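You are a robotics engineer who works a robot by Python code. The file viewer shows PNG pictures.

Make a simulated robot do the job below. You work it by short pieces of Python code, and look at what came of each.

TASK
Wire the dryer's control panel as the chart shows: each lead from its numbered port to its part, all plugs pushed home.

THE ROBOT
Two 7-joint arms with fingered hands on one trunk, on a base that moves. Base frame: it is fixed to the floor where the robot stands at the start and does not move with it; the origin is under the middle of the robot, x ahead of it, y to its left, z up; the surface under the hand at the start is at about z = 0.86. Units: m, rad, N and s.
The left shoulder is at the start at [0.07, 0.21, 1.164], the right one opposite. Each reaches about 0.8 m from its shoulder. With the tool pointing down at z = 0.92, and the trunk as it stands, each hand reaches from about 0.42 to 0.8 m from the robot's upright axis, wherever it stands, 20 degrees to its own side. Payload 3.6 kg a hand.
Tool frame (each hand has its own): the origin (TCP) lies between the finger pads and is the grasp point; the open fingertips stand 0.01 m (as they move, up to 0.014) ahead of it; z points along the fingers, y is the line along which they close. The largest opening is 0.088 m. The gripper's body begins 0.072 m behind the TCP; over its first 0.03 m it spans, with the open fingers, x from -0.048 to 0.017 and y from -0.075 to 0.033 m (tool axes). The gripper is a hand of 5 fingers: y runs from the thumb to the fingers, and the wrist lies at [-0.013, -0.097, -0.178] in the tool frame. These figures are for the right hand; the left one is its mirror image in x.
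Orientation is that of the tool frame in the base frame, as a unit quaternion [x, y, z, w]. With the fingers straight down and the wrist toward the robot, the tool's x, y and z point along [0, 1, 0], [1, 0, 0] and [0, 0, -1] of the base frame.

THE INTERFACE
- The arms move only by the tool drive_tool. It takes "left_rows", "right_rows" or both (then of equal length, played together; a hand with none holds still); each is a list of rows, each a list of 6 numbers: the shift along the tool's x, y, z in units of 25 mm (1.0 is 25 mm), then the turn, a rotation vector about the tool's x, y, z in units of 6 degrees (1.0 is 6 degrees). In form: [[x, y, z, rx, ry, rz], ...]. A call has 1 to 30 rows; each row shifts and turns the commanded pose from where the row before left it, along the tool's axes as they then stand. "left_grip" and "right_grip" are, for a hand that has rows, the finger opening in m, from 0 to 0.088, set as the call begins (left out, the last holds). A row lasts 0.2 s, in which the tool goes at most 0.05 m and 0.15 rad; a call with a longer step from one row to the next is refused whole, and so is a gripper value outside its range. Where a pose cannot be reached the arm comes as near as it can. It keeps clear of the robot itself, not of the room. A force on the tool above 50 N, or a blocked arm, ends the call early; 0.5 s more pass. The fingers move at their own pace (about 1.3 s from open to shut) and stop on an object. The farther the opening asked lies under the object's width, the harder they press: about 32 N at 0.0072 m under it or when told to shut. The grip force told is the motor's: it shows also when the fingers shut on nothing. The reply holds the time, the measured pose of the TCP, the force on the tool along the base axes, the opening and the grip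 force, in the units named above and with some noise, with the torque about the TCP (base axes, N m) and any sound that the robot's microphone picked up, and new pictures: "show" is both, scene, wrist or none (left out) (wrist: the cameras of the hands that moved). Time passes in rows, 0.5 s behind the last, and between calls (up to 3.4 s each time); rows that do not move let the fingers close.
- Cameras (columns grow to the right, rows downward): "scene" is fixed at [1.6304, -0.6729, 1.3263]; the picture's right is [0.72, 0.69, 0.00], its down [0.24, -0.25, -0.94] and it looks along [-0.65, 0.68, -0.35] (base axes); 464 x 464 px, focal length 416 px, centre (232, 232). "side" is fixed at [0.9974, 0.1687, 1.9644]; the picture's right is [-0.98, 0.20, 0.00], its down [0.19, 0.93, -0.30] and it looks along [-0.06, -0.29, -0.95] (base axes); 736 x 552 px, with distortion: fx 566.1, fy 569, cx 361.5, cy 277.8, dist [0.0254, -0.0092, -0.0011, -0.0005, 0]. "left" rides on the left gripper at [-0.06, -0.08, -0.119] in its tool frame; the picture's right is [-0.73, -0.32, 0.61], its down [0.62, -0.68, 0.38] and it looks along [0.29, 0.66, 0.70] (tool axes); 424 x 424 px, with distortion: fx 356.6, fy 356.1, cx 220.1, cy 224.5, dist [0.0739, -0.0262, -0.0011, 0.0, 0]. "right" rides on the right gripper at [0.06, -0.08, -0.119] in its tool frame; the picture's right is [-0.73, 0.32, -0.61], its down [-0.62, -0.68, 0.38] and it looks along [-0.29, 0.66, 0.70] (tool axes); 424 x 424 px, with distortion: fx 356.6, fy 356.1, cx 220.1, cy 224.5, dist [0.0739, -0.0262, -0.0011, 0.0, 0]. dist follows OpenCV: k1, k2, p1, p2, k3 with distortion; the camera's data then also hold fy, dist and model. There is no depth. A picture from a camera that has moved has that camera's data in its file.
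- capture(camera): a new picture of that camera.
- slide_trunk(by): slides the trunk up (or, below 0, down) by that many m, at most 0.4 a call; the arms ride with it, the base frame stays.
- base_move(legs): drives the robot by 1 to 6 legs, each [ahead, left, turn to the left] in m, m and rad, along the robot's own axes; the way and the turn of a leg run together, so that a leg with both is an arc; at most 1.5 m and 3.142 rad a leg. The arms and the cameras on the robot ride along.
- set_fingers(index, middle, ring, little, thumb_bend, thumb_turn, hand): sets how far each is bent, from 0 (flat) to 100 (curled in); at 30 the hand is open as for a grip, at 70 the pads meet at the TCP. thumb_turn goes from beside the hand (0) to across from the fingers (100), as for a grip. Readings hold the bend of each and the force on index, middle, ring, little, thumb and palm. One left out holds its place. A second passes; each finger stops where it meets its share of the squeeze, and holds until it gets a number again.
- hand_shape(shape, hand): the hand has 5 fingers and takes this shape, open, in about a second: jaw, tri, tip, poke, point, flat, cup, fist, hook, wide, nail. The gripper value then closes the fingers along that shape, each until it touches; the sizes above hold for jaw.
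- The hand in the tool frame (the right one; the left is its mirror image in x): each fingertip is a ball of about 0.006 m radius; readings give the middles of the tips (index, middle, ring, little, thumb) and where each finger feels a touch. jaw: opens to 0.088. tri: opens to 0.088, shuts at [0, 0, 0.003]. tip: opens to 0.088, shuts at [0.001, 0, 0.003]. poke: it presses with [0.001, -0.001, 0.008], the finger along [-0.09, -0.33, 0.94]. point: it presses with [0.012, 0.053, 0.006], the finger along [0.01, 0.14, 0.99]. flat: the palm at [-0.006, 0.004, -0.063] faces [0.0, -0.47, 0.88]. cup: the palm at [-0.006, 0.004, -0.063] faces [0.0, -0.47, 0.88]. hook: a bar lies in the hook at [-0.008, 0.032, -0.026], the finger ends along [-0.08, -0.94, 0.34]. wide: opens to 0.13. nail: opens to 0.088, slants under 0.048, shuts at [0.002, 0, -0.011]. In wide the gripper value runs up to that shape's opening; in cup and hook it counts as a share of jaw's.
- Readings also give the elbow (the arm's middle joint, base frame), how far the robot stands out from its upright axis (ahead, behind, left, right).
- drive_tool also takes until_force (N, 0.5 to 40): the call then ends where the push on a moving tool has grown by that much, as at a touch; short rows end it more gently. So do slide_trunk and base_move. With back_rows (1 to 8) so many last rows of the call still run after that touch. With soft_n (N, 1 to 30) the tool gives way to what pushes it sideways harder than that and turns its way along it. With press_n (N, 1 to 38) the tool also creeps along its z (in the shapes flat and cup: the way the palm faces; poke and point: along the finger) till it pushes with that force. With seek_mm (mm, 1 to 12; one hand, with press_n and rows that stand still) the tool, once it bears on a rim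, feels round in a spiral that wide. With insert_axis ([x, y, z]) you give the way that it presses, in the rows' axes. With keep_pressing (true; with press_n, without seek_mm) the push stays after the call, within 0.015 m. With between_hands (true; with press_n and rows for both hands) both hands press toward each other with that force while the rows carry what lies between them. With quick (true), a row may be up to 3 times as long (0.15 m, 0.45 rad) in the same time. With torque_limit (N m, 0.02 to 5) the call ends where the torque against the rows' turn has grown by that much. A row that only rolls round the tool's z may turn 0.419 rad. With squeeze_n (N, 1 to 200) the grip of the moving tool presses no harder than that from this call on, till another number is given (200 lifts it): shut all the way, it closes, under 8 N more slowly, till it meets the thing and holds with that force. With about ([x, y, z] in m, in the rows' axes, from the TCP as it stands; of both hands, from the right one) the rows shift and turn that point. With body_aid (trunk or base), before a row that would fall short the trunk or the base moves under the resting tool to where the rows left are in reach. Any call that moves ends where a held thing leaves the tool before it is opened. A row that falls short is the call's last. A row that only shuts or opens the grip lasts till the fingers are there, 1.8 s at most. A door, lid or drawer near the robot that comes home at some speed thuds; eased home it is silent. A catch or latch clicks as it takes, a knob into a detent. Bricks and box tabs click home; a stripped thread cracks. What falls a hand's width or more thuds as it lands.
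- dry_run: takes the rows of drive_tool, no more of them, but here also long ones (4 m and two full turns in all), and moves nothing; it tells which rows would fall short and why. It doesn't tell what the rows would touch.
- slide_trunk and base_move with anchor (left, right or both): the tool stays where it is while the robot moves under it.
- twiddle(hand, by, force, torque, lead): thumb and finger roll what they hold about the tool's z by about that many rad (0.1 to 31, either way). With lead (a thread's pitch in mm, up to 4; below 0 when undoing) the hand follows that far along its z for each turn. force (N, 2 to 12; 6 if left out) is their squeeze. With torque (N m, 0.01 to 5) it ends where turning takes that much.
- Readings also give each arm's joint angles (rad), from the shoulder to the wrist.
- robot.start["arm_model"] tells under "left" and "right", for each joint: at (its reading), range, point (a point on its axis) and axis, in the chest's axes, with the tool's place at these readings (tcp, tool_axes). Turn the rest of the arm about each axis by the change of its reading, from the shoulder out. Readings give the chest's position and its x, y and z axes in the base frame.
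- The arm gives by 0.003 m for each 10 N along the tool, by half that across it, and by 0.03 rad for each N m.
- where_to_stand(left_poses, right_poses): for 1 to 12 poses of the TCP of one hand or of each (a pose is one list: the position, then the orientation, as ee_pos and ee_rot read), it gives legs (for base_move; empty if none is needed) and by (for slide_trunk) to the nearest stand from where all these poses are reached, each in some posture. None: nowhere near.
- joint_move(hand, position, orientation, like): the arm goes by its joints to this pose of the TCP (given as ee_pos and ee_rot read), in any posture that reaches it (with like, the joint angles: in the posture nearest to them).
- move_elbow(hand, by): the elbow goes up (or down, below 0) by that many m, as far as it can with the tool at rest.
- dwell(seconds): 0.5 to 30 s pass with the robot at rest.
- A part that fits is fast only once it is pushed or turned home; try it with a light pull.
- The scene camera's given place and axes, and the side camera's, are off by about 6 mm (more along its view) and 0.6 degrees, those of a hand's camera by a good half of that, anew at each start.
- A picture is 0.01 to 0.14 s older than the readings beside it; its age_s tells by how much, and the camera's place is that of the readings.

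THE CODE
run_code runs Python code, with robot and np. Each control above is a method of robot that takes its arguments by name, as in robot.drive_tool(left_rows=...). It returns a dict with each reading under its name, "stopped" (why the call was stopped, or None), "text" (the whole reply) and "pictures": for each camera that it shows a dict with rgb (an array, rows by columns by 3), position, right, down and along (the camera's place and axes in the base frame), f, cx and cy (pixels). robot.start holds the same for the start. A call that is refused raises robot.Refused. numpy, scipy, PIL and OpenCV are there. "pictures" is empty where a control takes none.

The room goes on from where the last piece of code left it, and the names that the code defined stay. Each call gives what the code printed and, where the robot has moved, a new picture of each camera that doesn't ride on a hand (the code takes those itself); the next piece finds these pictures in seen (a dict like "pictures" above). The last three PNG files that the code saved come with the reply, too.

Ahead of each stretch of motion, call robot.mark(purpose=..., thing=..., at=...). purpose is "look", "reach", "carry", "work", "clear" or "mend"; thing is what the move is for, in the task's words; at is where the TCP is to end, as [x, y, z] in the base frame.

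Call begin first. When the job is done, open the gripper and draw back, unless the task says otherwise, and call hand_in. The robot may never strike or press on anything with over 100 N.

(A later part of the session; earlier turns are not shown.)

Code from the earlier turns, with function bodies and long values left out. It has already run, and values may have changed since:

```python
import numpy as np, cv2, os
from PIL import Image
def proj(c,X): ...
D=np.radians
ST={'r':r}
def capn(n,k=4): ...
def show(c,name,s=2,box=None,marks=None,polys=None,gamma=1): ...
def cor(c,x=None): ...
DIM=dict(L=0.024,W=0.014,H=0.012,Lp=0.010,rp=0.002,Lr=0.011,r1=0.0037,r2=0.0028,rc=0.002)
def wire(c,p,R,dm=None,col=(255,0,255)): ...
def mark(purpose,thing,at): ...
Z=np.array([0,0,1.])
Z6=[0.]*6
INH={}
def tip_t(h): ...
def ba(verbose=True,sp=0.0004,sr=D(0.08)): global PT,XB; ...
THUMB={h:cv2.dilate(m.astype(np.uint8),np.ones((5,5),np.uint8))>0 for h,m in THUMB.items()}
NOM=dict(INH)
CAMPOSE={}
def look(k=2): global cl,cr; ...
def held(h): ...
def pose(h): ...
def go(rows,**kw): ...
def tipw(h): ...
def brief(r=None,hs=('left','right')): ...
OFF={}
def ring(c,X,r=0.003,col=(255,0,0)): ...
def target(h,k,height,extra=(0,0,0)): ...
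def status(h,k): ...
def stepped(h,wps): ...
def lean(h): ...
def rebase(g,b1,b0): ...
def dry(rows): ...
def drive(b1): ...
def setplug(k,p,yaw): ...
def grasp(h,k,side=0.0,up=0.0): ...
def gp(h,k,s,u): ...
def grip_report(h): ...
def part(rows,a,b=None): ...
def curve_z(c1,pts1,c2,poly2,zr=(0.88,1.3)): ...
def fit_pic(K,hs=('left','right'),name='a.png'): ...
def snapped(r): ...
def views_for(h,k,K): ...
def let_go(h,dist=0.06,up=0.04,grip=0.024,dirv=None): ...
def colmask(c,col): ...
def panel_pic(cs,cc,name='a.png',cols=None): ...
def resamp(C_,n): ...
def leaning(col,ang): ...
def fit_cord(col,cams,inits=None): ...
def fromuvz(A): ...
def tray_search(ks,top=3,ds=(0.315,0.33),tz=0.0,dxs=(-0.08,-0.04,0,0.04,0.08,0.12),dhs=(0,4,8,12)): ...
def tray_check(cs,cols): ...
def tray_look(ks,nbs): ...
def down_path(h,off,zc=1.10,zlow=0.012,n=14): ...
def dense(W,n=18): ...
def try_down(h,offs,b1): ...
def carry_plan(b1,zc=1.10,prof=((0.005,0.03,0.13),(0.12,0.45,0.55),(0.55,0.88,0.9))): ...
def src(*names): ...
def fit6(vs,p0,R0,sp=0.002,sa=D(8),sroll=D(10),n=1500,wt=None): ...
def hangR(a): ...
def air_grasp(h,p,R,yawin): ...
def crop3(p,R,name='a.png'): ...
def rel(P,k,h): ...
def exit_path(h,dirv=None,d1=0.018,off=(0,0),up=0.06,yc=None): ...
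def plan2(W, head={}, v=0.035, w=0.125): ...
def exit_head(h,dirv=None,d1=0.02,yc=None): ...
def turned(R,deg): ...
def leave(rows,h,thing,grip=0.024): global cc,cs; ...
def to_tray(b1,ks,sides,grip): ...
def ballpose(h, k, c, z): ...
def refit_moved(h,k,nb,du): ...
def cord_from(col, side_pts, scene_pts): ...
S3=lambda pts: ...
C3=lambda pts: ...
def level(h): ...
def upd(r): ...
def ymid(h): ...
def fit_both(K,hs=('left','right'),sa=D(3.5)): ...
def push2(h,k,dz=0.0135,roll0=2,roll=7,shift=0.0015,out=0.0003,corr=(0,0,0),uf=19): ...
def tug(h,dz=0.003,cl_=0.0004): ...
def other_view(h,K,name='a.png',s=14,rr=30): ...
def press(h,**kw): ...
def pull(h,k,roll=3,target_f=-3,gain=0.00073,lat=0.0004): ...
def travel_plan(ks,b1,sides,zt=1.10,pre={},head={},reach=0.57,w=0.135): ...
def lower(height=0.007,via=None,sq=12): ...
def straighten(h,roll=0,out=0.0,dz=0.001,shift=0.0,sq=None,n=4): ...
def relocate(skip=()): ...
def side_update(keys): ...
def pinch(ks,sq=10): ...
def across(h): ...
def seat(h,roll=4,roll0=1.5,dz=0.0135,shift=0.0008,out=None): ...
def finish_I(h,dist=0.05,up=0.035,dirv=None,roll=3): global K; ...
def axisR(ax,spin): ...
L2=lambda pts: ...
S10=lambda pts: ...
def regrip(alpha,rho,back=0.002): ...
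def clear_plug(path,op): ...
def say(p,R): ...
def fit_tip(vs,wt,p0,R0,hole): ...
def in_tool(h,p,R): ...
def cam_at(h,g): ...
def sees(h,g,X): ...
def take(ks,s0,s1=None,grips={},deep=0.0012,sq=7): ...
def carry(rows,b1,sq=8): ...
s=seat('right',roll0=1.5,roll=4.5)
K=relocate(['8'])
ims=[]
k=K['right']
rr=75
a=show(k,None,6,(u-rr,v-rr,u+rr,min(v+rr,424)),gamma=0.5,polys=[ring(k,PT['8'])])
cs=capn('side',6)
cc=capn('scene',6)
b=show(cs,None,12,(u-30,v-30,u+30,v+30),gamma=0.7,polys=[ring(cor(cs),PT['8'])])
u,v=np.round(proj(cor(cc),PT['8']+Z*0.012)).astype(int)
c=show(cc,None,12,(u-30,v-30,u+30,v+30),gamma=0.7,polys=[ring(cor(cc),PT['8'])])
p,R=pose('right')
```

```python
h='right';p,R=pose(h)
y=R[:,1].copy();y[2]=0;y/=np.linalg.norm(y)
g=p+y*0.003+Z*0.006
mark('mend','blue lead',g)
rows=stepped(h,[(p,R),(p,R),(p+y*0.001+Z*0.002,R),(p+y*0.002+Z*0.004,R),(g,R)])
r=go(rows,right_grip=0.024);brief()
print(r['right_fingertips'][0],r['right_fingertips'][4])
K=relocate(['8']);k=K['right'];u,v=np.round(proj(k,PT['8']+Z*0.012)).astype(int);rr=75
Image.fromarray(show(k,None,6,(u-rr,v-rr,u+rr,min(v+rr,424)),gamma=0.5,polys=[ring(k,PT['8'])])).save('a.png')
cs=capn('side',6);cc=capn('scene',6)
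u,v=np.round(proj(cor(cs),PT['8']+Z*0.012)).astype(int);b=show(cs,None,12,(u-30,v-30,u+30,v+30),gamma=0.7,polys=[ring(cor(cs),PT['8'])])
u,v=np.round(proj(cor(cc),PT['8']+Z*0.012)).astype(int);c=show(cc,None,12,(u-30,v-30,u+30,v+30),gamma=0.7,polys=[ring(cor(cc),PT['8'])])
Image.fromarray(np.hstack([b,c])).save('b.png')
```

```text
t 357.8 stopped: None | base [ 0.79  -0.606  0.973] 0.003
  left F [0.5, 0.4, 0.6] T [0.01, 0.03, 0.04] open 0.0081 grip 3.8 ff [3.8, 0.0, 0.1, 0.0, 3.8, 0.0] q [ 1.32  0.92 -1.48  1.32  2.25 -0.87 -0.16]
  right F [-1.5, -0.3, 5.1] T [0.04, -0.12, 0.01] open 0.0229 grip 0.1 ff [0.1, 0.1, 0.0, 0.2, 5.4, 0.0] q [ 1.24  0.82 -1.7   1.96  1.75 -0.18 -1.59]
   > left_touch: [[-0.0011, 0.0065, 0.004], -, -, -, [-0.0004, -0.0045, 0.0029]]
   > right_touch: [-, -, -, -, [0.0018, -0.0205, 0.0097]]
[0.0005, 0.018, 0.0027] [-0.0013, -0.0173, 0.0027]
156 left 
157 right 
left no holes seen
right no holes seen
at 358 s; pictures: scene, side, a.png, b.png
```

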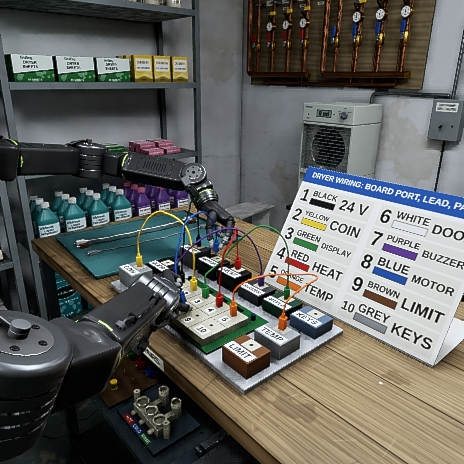

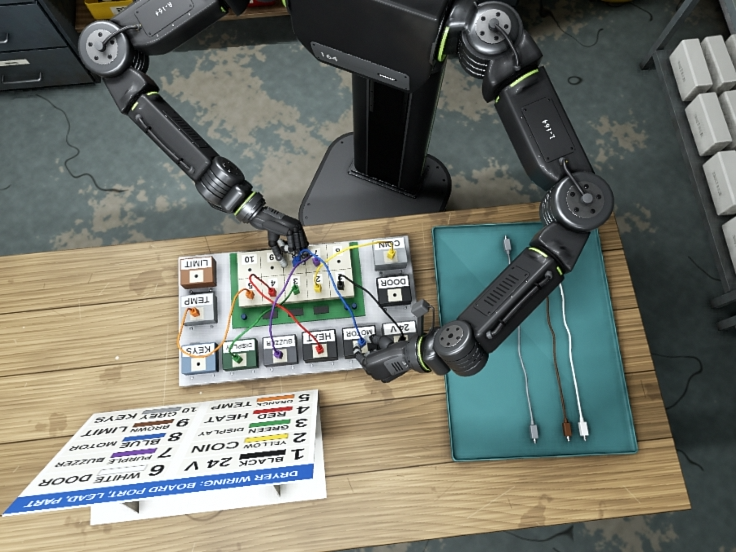

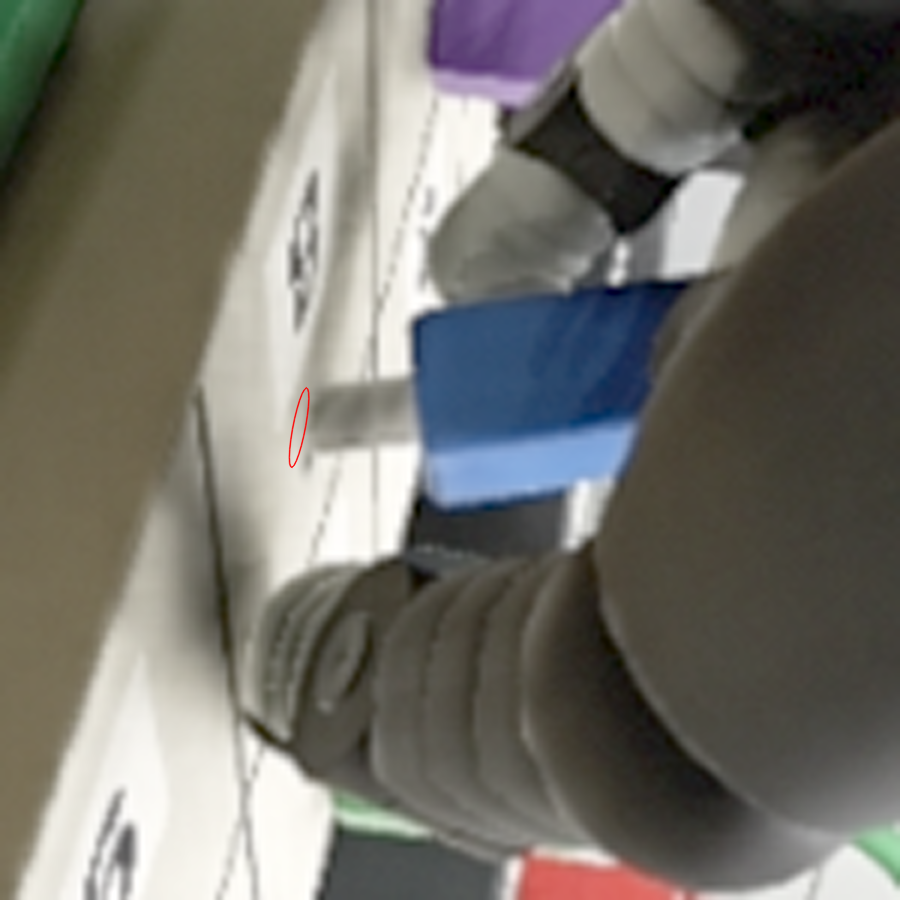

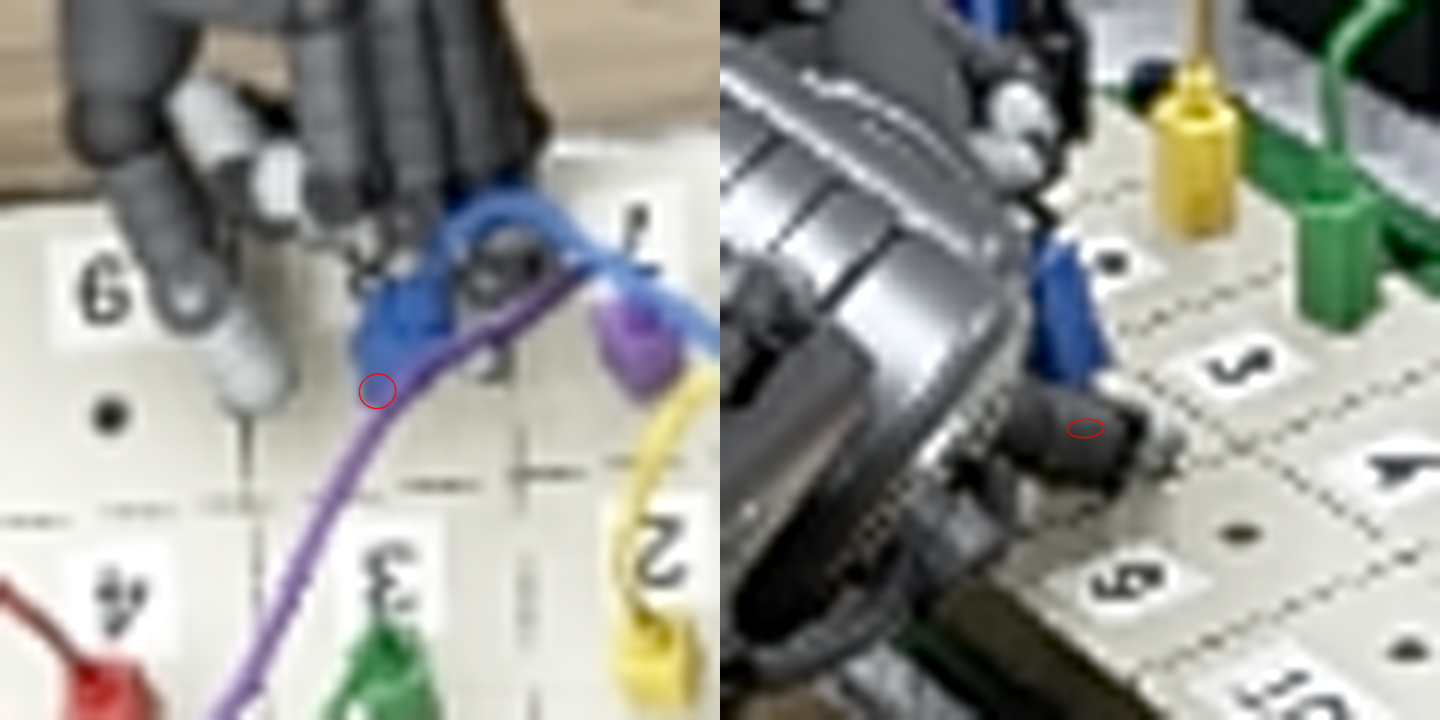

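```python
h='right';look(4);K=relocate(['8'])
cs=capn('side',8);cc=capn('scene',8)
# local alignment of the fixed cameras on holes 9 and 10
def dark_centre(c,px,r=4):
    g=c['rgb'].mean(2);u,v=np.round(px).astype(int);w=g[v-r:v+r+1,u-r:u+r+1];w=np.clip(np.percentile(w,70)-w-15,0,None)
    yy,xx=np.mgrid[-r:r+1,-r:r+1];return np.array([u+(w*xx).sum()/w.sum(),v+(w*yy).sum()/w.sum()])
KK={}
for nm,c in(('side',cs),('scene',cc)):
    k=cor(c);ds=[dark_centre(c,proj(k,PT[q]),4 if nm=='side' else 3)-proj(k,PT[q]) for q in('9','10')];print(nm,ds)
    d=ds[0];k=dict(k);dist=(PT['8']-k['position'])@k['along'];f=k['f'];k['position']=k['position']-(k['right']*d[0]+k['down']*d[1])*dist/f;KK[nm]=k
    print(proj(k,PT['9'])-dark_centre(c,proj(k,PT['9']),3))
y=pose(h)[1][:,1].copy();y[2]=0;y/=np.linalg.norm(y);R00=np.c_[-Z,y,np.cross(-Z,y)]
R0=cv2.Rodrigues(np.cross(Z,y)*D(16))[0]@R00
(pp,RR),sc_=fit_tip([(K['right'],THUMB['right']*0>0 if False else None),(KK['side'],None),(KK['scene'],None)],[1,0.5,0.5],None if False else PT['8']+Z*0.019,R0,PT['8']-Z*0.001)
top=-RR[:,0];l=lean(h);l=l-y*(l@y);l/=np.linalg.norm(l)
print('lean idx',np.degrees(np.arcsin(top@y)),'wrist',np.degrees(np.arcsin(top@l)),'tip',(pp+RR[:,0]*0.0203-PT['8'])*1000,'y',RR[:,1],sc_)
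ims=[]
for k,s,rr in((K['right'],6,50),(KK['side'],15,20),(KK['scene'],15,20)):
    u,v=np.round(proj(k,pp)).astype(int);ims.append(show(k,None,s,(u-rr,v-rr,u+rr,v+rr),gamma=0.6,polys=wire(k,pp,RR)+[ring(k,PT['8'])]))
Image.fromarray(np.hstack(ims)).save('a.png')
```

```text
158 left 
159 right 
left no holes seen
right no holes seen
side [array([ 0.3689, -0.3688]), array([0.046 , 0.0791])]
[ 0.2576 -0.2723]
scene [array([-0.1527, -0.2021]), array([ 0.0011, -0.3391])]
[-0.006  -0.0079]
lean idx 18.996391676789376 wrist 3.2684298446975157 tip [-0.1896  0.1004  0.447 ] y [-0.9411 -0.0715 -0.3305] 634.8236153409065
at 358 s; pictures: a.png
```

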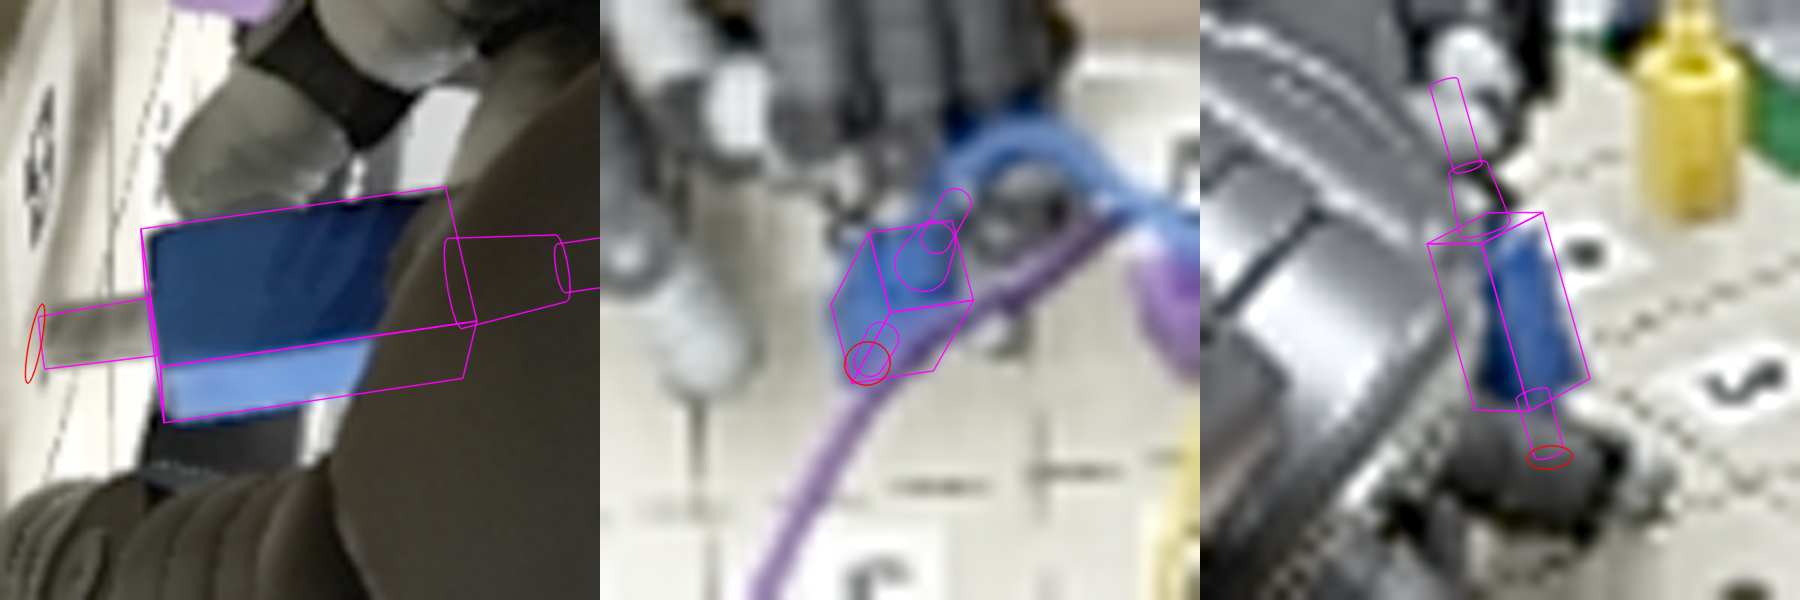

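```python
vs=[(K['right'],None),(KK['side'],None),(KK['scene'],None)]
for rep in range(2):
    (p2,R2),sc_=fit6(vs,pp,RR,sp=0.002,sa=D(5),sroll=D(8),wt=[1,0.8,0.6])
    top=-R2[:,0];print('lean idx',np.degrees(np.arcsin(top@y)),'wrist',np.degrees(np.arcsin(top@l)),'tip',(p2+R2[:,0]*0.0203-PT['8'])*1000,'mid',(p2-PT['8'])*1000,'y',R2[:,1],sc_)
ims=[]
for k,s,rr in((K['right'],6,50),(KK['side'],15,20),(KK['scene'],15,20)):
    u,v=np.round(proj(k,pp)).astype(int);ims.append(show(k,None,s,(u-rr,v-rr,u+rr,v+rr),gamma=0.6,polys=wire(k,p2,R2)+[ring(k,PT['8'])]))
Image.fromarray(np.hstack(ims)).save('a.png')
k=K['right'];u,v=np.round(proj(k,PT['8'])).astype(int);rr=22
Image.fromarray(np.hstack([show(k,None,18,(u-rr,v-rr,u+rr,v+rr),gamma=1.6),show(k,None,18,(u-rr,v-rr,u+rr,v+rr),gamma=1.6,polys=[ring(k,PT['8'])])])).save('b.png')
Image.fromarray(show(k,None,3,(0,0,424,424),gamma=0.8,polys=[ring(k,PT[q]) for q in ['6','7','8','9','3','4','2']])).save('c.png')
print(pose(h),y,l)
```

```text
lean idx 18.999755803267007 wrist 3.2666053563268247 tip [-0.1888  0.1     0.445 ] mid [-6.8818 -0.3679 19.6042] y [-0.9411 -0.0715 -0.3305] 733.3909934545338
lean idx 18.999755803267007 wrist 3.2666053563268247 tip [-0.1888  0.1     0.445 ] mid [-6.8818 -0.3679 19.6042] y [-0.9411 -0.0715 -0.3305] 733.3909934545338
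(array([ 1.0581, -0.2096,  0.9062]), array([[-0.1847, -0.9827, -0.011 ],
       [-0.5909,  0.102 ,  0.8003],
       [-0.7853,  0.1543, -0.5995]])) [-0.9947  0.1033  0.    ] [-0.1033 -0.9947  0.    ]
at 358 s; pictures: a.png, b.png, c.png
```

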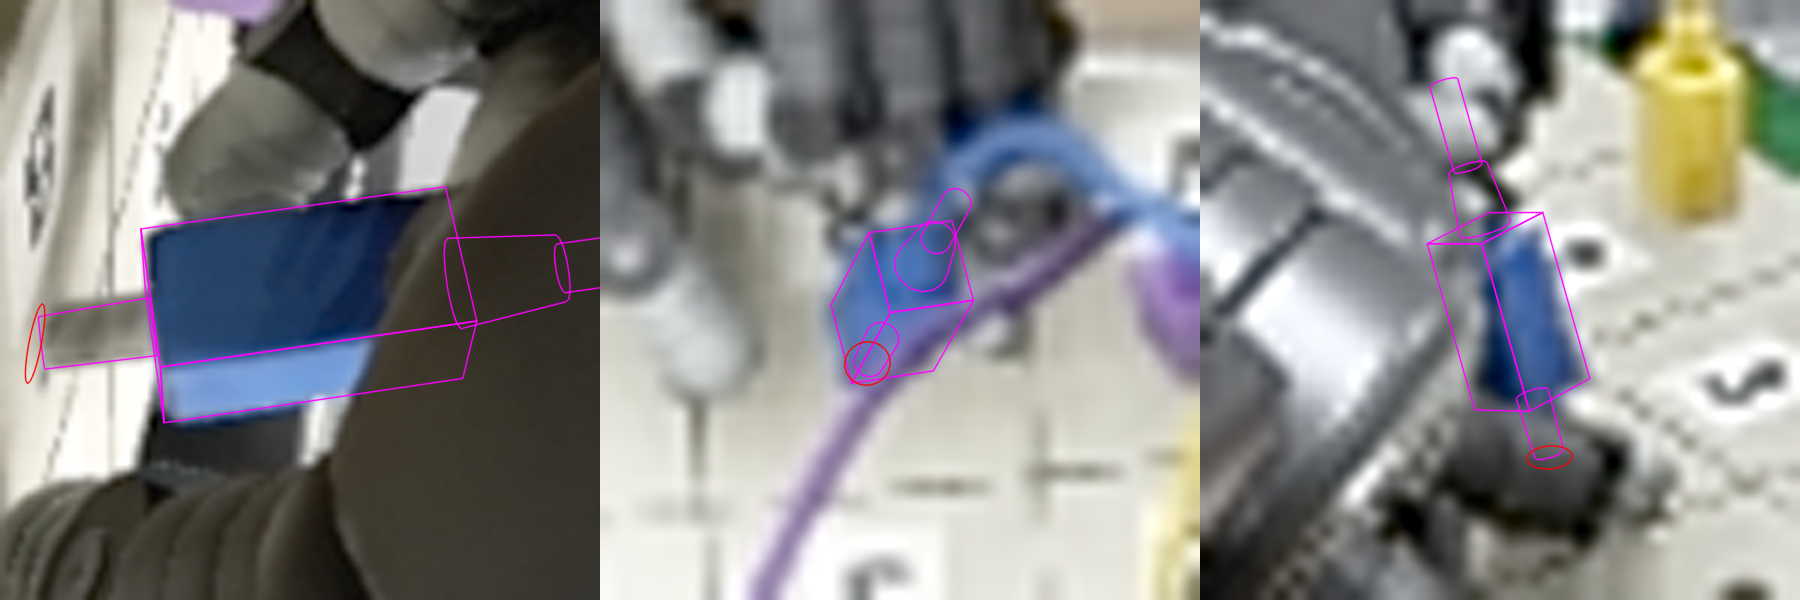

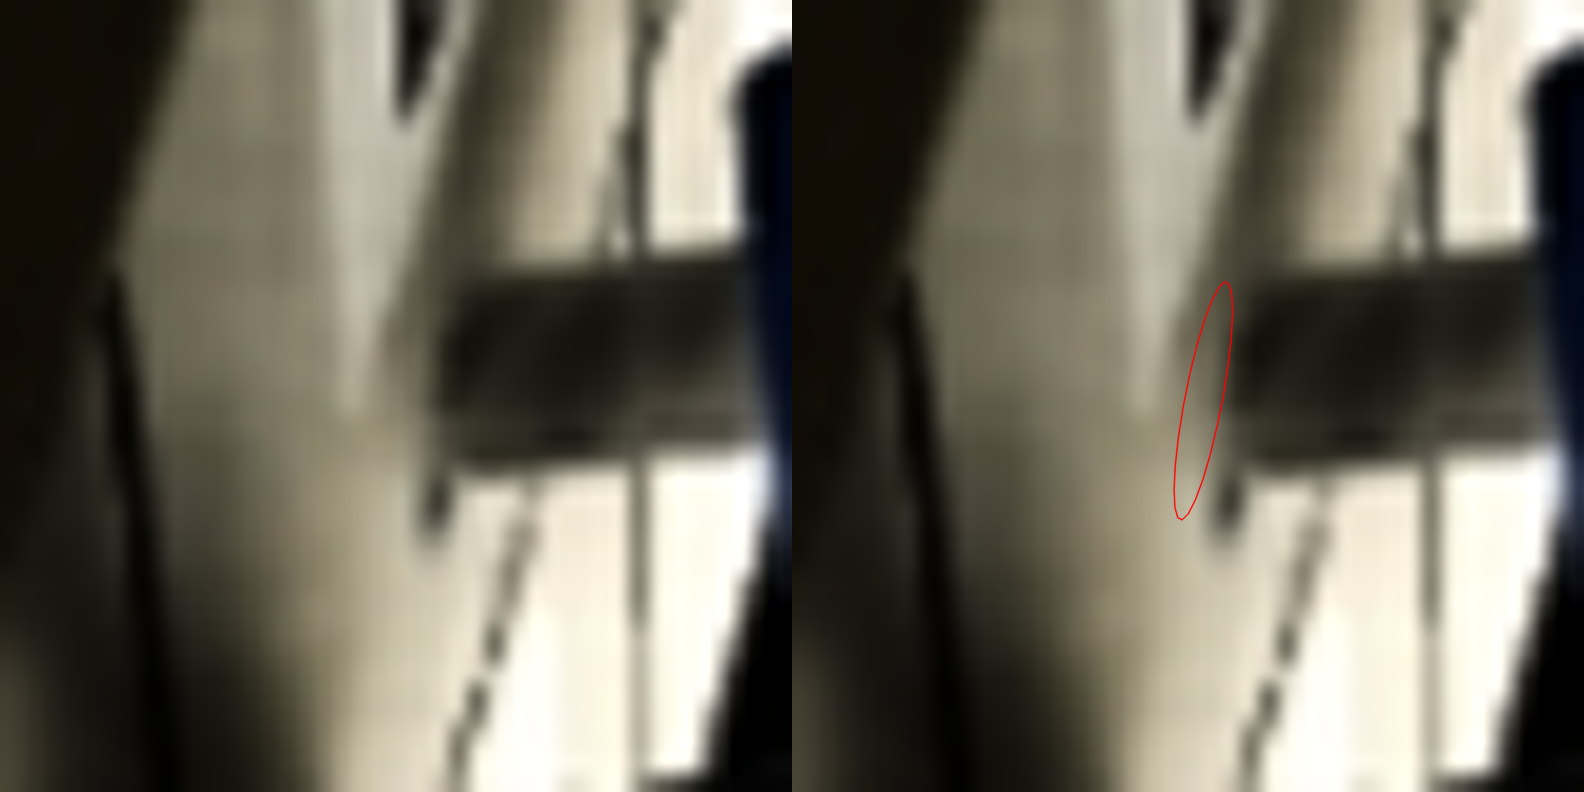

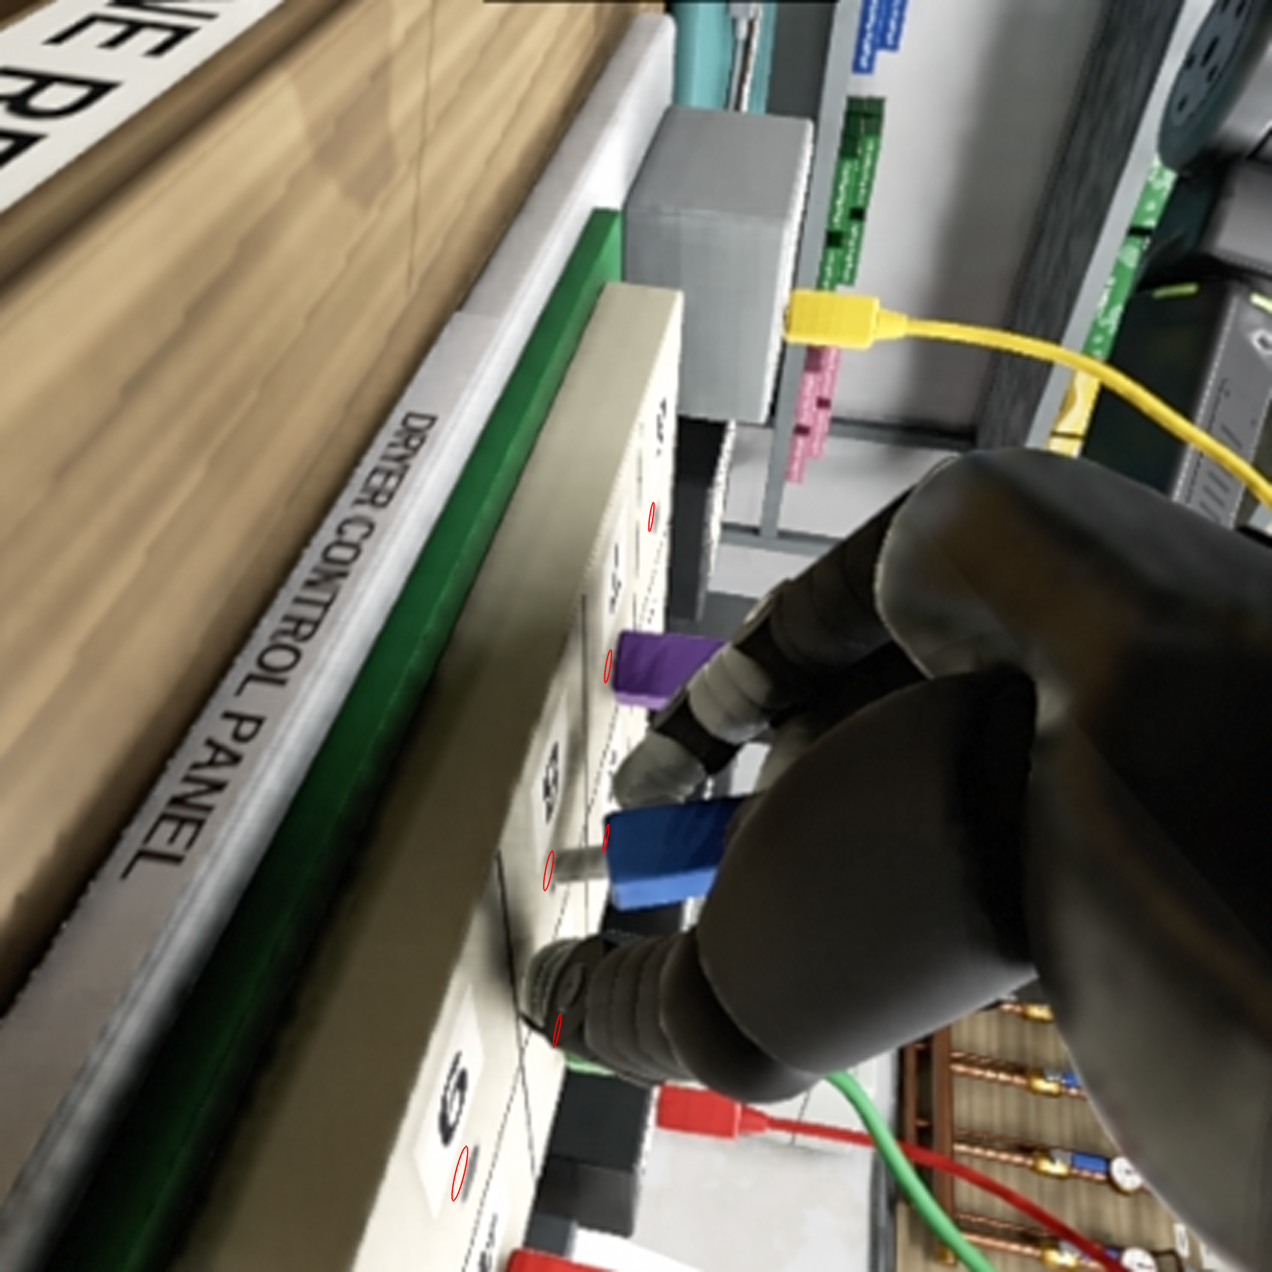

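```python
h='right';ax=R2[:,0];yp=R2[:,1].copy()
# closing line: plug's own y, spin nearly as the hand's
yp=yp+0.5*(y-ax*(y@ax));yp-=ax*(yp@ax);yp/=np.linalg.norm(yp)
al=50
a_=np.array([np.sin(D(al)),0,np.cos(D(al))]);A_=np.c_[a_,[0,1,0],np.cross(a_,[0,1,0])];B_=np.c_[ax,yp,np.cross(ax,yp)];Rt=B_@A_.T
Rt=cv2.Rodrigues(np.cross(Z,y)*D(-3))[0]@Rt
fw=-l
pt=p2-ax*0.002+fw*0.0006-Rt@np.array([0.0005,0,0.0027])
print(rel((pt,Rt),'8',h),rel(pose(h),'8',h));print(Rt)
p,R=pose(h);w=cv2.Rodrigues(Rt@R.T)[0].ravel();print(np.degrees(np.linalg.norm(w)))
wps=[(p+(pt-p)*a,cv2.Rodrigues(w*b)[0]@R) for a,b in((0.25,0.1),(0.5,0.3),(0.72,0.55),(0.9,0.8),(1,0.95),(1,1))]
rows=stepped(h,wps);print(robot.dry_run(**rows)['text'][:400])
for pp_,RR_ in wps:
    print([np.round(R2.T@(pp_+RR_@np.array(t)-p2)*1000,1) for t in([0.0005,0.018,0.0027],[-0.0013,-0.0173,0.0027])])
```

```text
y 8.1 l 1.5 z 23.5 roll -16.3 pitch 52.6 y -0.3 l 5.0 z 11.8 roll 8.9 pitch 53.0
[[ 0.2254 -0.9598  0.1672]
 [-0.6209 -0.0093  0.7838]
 [-0.7508 -0.2805 -0.5981]]
25.982769588990422
every row is in reach
right fingertips at the last pose, as now bent (base frame): [[1.034, -0.203, 0.908], [1.045, -0.231, 0.946], [1.044, -0.229, 0.961], [1.042, -0.227, 0.971], [1.068, -0.202, 0.919]]
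[array([ 0.3, 14. ,  0.7]), array([ 14.2, -18.1,  -4.1])]
[array([-1.6, 15.4,  1.3]), array([  9.5, -17.9,  -2.7])]
[array([-2.6, 16.6,  1.7]), array([  4.7, -17.8,  -1.4])]
[array([-3.1, 17.5,  1.8]), array([  0.4, -17.6,  -0.2])]
[array([-3.3, 17.8,  1.8]), array([ -2.1, -17.5,   0.5])]
[array([-2.9, 17.8,  1.7]), array([ -2.5, -17.5,   0.6])]
at 358 s; pictures: scene, side
```

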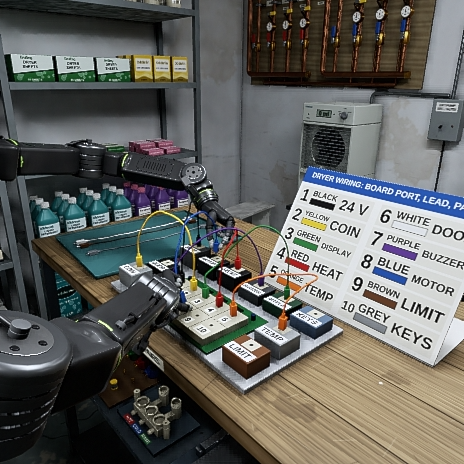

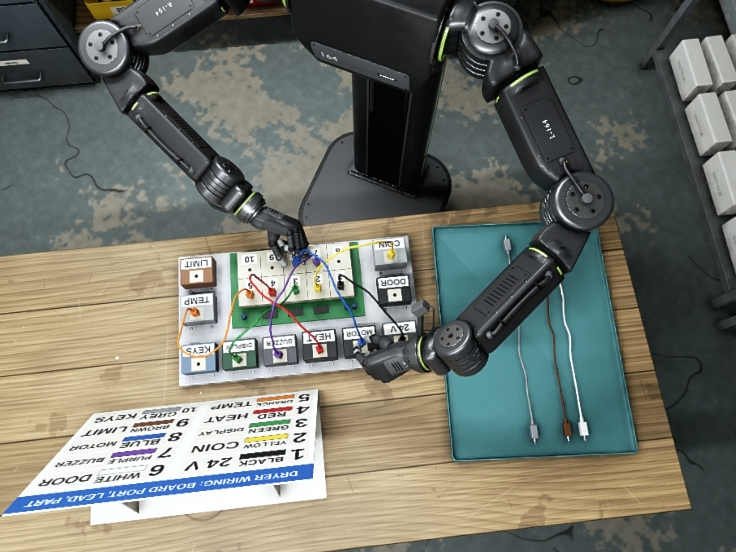

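```python
mark('mend','blue lead',pt)
r=go(rows);brief(hs=[h]);look(4);K=relocate(['8']);cs=capn('side',6);cc=capn('scene',6)
KK['side']['rgb']=cs['rgb'];KK['scene']['rgb']=cc['rgb']
def three(p0,R0,name='a.png',sa=D(6)):
    vs=[(K['right'],THUMB['right'] if ST['r']['right_opening']<0.014 else None),(KK['side'],None),(KK['scene'],None)]
    (p2,R2),sc_=fit6(vs,p0,R0,sp=0.002,sa=sa,sroll=D(8),wt=[1,0.7,0.4])
    top=-R2[:,0];print('lean idx',np.degrees(np.arcsin(top@y)),'wrist',np.degrees(np.arcsin(top@l)),'tip',(p2+R2[:,0]*0.0203-PT['8'])*1000,'mid',(p2-PT['8'])*1000,'y',R2[:,1],sc_)
    ims=[]
    for k,s,rr in((K['right'],6,50),(KK['side'],15,20),(KK['scene'],15,20)):
        u,v=np.round(proj(k,p2)).astype(int);ims.append(show(k,None,s,(u-rr,v-rr,u+rr,v+rr),gamma=0.6,polys=wire(k,p2,R2)+[ring(k,PT['8'])]))
    Image.fromarray(np.hstack(ims)).save(name)
    p,R=CAMPOSE['right'];print('tips in plug frame',[np.round(R2.T@(p+R@np.array(ST['r']['right_fingertips'][i])-p2)*1000,1) for i in(0,4)]);return p2,R2
p2,R2=three(p2,R2)
```

```text
t 359.5 stopped: None | base [ 0.791 -0.605  0.973] 0.004
  right F [-0.2, 0.3, -0.7] T [-0.01, -0.02, 0.02] open 0.0259 grip 0.1 ff [0.1, 0.0, 0.1, 0.0, 0.0, 0.0] q [ 1.4   0.7  -1.74  2.05  1.09 -0.54 -1.09]
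   > left_touch: [[-0.0015, 0.0071, 0.003], -, -, -, [-0.0002, -0.0042, 0.0023]]
160 left 
161 right 6:[-0.1 -1.1] q0.60 X; 9:[-1.   3.6] q0.92
left no holes seen
right true-minus-assumed TCP mm [-1.  -0.5 -0.5] res 0.1
lean idx 21.209922764810827 wrist 0.4644891307689445 tip [ 0.3441 -1.1798 -0.6238] mid [-6.9779 -0.5849 18.3004] y [-0.9314 -0.0647 -0.3583] 837.3790445835958
tips in plug frame [array([-2.2, 16.6,  2.3]), array([  0.4, -20.4,  -0.6])]
at 360 s; pictures: scene, side, a.png
```

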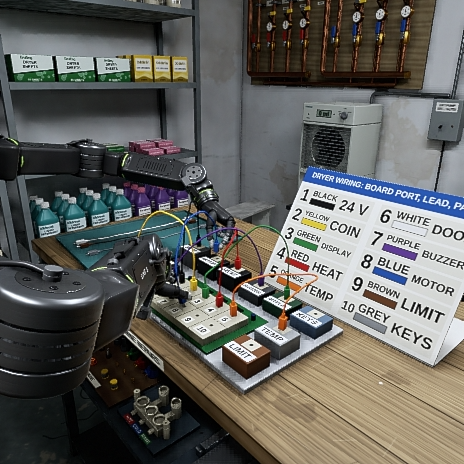

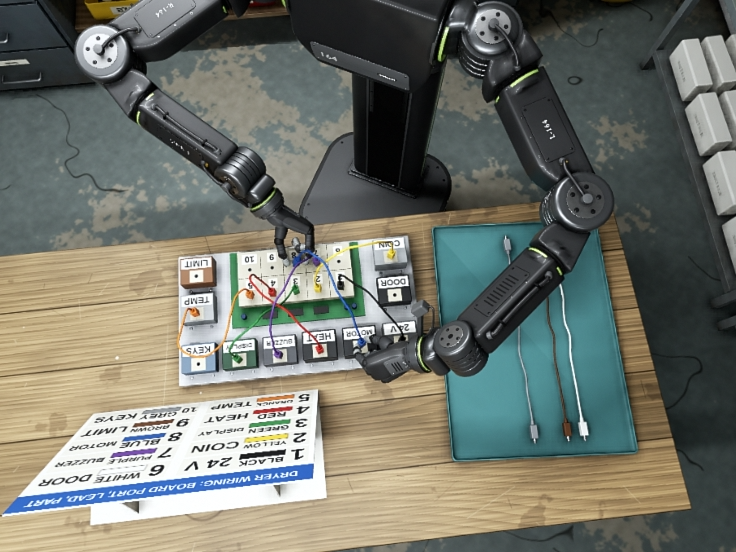

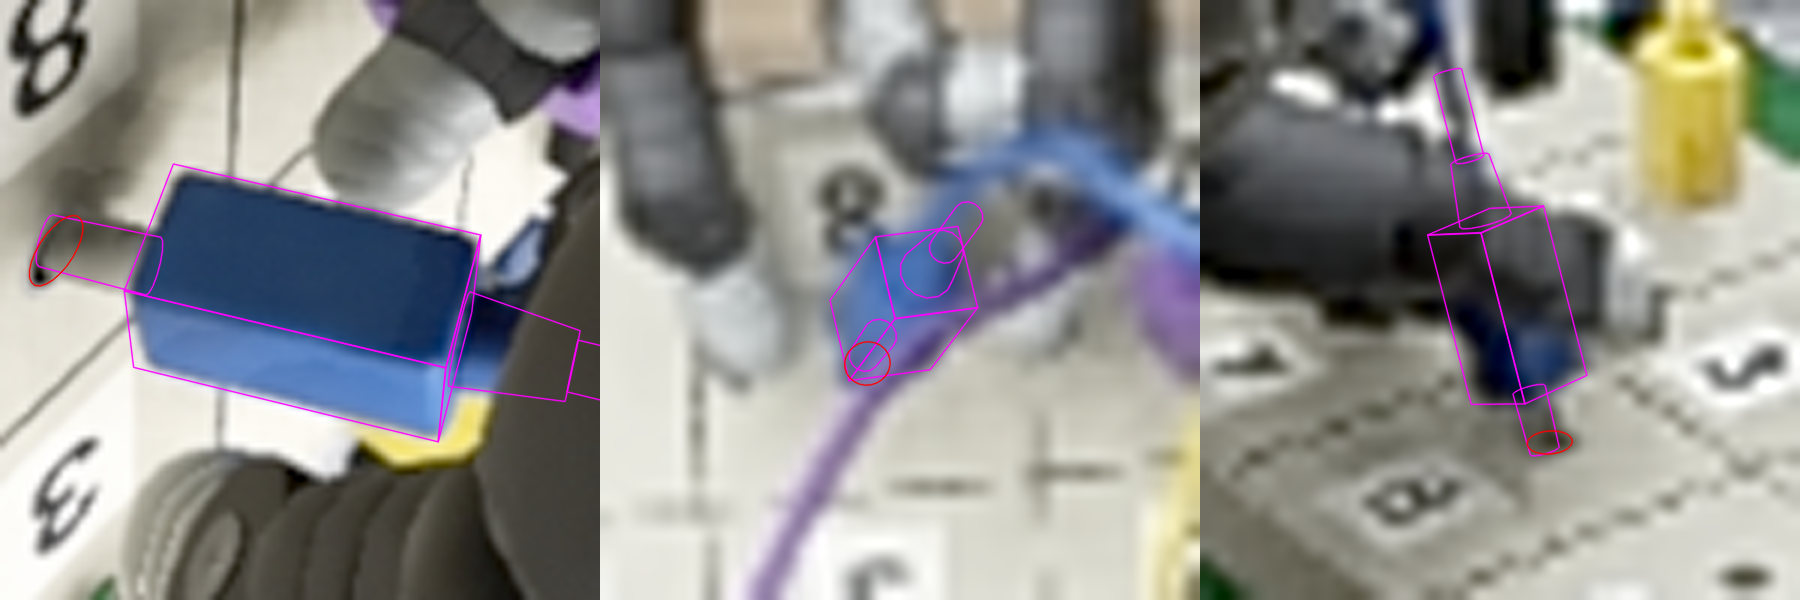

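```python
p,R=pose(h);g=p+R2[:,1]*0.0013-R2[:,0]*0.0012
mark('mend','blue lead',g)
rows=stepped(h,[((p+g)/2,R),(g,R)]);rows['right_rows']+= [Z6]*4
r=go(rows,right_grip=0.0,squeeze_n=8);brief(hs=[h]);print(r['right_fingertips'][0],r['right_fingertips'][4])
look(4);K=relocate(['8']);cs=capn('side',6);cc=capn('scene',6)
KK['side']['rgb']=cs['rgb'];KK['scene']['rgb']=cc['rgb']
p2,R2=three(p2,R2);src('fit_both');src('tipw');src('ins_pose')
```

```text
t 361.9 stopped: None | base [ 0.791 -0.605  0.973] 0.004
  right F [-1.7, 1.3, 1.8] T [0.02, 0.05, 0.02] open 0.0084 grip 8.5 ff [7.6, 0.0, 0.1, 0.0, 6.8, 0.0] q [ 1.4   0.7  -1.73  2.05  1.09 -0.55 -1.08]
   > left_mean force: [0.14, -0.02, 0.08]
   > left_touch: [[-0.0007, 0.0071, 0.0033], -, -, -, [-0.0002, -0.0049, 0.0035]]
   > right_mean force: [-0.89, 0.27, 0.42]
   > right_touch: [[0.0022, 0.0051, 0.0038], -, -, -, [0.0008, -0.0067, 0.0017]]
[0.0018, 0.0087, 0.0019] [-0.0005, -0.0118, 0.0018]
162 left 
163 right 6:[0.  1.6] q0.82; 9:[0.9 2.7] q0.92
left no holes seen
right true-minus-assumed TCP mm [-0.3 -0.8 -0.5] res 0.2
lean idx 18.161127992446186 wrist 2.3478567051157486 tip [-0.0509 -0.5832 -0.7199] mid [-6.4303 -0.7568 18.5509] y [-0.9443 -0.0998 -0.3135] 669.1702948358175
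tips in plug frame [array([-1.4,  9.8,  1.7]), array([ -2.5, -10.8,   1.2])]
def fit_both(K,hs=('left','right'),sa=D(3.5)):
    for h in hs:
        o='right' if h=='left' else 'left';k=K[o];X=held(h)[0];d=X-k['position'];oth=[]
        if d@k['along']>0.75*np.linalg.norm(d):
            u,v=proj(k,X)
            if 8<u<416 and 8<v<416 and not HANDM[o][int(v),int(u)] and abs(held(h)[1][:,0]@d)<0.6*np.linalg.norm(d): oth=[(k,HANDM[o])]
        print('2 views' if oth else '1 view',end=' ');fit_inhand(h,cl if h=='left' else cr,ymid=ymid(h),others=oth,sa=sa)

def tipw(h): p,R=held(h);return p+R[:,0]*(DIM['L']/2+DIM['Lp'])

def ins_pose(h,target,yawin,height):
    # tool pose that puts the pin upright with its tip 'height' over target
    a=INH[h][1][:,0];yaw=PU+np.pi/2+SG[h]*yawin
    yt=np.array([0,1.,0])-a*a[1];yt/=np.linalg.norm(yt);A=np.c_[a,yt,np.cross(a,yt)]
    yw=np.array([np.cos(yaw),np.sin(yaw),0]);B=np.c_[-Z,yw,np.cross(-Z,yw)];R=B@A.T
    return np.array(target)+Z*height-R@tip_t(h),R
at 362 s; pictures: scene, side, a.png
```

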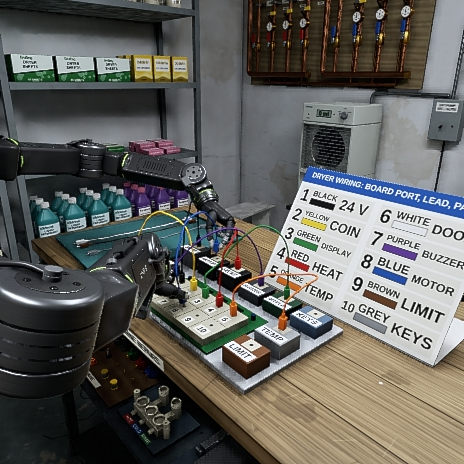

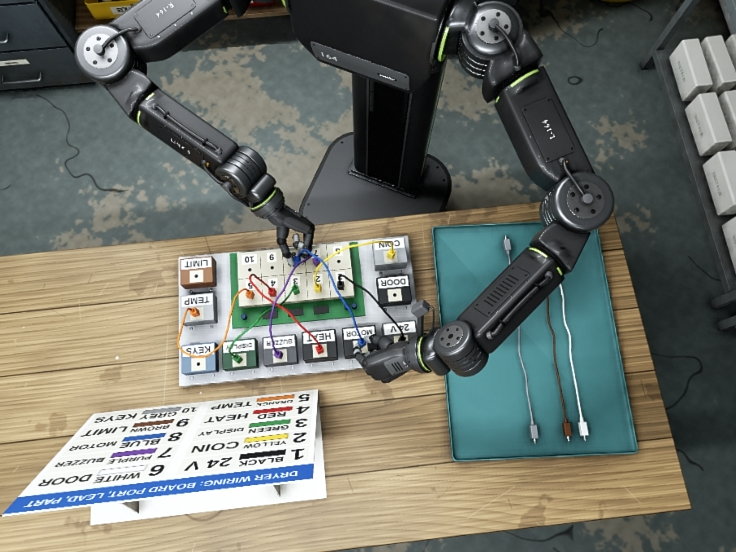

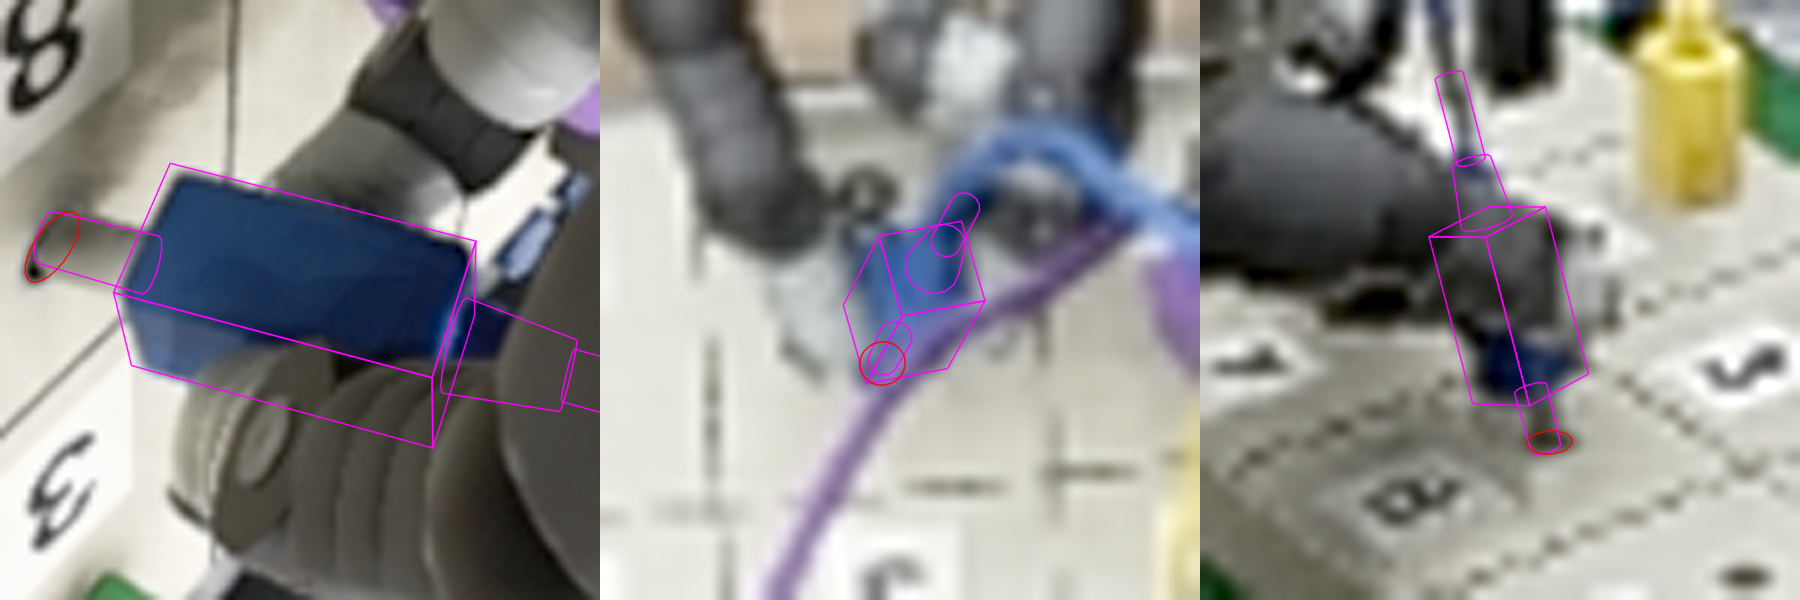

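```python
p,R=CAMPOSE[h];INH[h]=(R.T@(p2-OFF[h]-p),R.T@R2);NOM[h]=INH[h];print(INH[h]);status(h,'8')
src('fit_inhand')
k='8';p,R=pose(h);t0=tipw(h);pg,Rg=target(h,k,-0.0008,extra=(0,-0.0002,0));w=cv2.Rodrigues(Rg@R.T)[0].ravel();t1=pg+Rg@tip_t(h);t0=p+R@tip_t(h)
wps=[]
for a in (0.15,0.4,0.65,0.87,1):
    Q=cv2.Rodrigues(w*a)[0]@R;wps.append((t0+(t1-t0)*a-Q@tip_t(h),Q))
wps+=[target(h,k,z,extra=(0,-0.0002,0)) for z in(-0.002,-0.0035,-0.005)]
print([rel(P,k,h) for P in wps])
mark('mend','blue lead',wps[-1][0])
r=go(stepped(h,wps),until_force=4.5);brief(hs=[h]);print(r['right_fingertips'][0],r['right_fingertips'][4]);status(h,k)
look(4);K=relocate(['8']);cs=capn('side',6);cc=capn('scene',6)
KK['side']['rgb']=cs['rgb'];KK['scene']['rgb']=cc['rgb']
p2,R2=held(h);p2,R2=three(p2+OFF[h],R2)
```

```text
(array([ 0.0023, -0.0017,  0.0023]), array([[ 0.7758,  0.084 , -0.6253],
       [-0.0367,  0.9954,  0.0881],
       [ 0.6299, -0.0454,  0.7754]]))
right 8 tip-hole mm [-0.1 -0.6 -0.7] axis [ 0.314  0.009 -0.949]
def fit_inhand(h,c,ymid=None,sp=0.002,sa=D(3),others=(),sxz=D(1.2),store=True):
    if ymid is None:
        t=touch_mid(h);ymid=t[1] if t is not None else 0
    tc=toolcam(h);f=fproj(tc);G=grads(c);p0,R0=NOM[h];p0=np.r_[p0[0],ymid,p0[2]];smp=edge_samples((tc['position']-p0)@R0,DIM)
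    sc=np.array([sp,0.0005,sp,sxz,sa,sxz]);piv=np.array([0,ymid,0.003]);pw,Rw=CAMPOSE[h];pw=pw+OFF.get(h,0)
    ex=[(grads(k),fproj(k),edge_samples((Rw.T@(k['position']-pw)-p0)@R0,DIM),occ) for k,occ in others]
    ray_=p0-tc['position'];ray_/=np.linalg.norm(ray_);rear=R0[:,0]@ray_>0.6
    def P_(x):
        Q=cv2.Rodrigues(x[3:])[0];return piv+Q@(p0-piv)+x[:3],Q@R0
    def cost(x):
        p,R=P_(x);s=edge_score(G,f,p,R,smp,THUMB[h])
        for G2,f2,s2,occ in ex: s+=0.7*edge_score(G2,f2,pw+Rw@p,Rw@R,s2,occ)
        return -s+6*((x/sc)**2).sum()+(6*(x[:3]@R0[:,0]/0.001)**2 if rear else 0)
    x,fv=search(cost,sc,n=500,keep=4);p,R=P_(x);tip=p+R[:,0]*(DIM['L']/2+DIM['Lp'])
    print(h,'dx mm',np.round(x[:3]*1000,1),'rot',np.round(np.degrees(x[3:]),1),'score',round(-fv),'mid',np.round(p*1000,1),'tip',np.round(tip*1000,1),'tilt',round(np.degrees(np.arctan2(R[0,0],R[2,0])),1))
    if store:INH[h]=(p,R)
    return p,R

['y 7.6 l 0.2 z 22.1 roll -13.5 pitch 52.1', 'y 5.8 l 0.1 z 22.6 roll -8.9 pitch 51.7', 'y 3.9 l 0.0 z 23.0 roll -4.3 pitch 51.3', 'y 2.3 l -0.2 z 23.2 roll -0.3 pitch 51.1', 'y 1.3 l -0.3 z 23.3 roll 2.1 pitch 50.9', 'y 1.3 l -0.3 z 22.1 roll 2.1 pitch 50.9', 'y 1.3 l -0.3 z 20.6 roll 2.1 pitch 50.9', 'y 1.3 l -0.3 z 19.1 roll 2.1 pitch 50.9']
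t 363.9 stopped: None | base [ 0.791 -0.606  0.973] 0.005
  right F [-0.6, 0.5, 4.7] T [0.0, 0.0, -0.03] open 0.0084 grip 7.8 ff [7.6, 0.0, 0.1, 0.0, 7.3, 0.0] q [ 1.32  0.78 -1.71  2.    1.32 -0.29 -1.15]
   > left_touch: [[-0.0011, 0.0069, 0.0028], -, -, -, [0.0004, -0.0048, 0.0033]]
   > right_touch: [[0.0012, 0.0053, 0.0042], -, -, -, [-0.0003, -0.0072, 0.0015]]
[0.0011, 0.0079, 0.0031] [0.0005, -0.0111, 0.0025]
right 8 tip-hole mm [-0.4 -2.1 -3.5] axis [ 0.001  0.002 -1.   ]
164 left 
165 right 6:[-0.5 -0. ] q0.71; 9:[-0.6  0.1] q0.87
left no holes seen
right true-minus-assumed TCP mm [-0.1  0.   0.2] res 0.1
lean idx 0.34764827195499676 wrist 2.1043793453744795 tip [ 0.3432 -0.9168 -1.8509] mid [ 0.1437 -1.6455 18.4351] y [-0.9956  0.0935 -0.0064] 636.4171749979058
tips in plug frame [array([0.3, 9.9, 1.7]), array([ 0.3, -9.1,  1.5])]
at 364 s; pictures: scene, side, a.png
```

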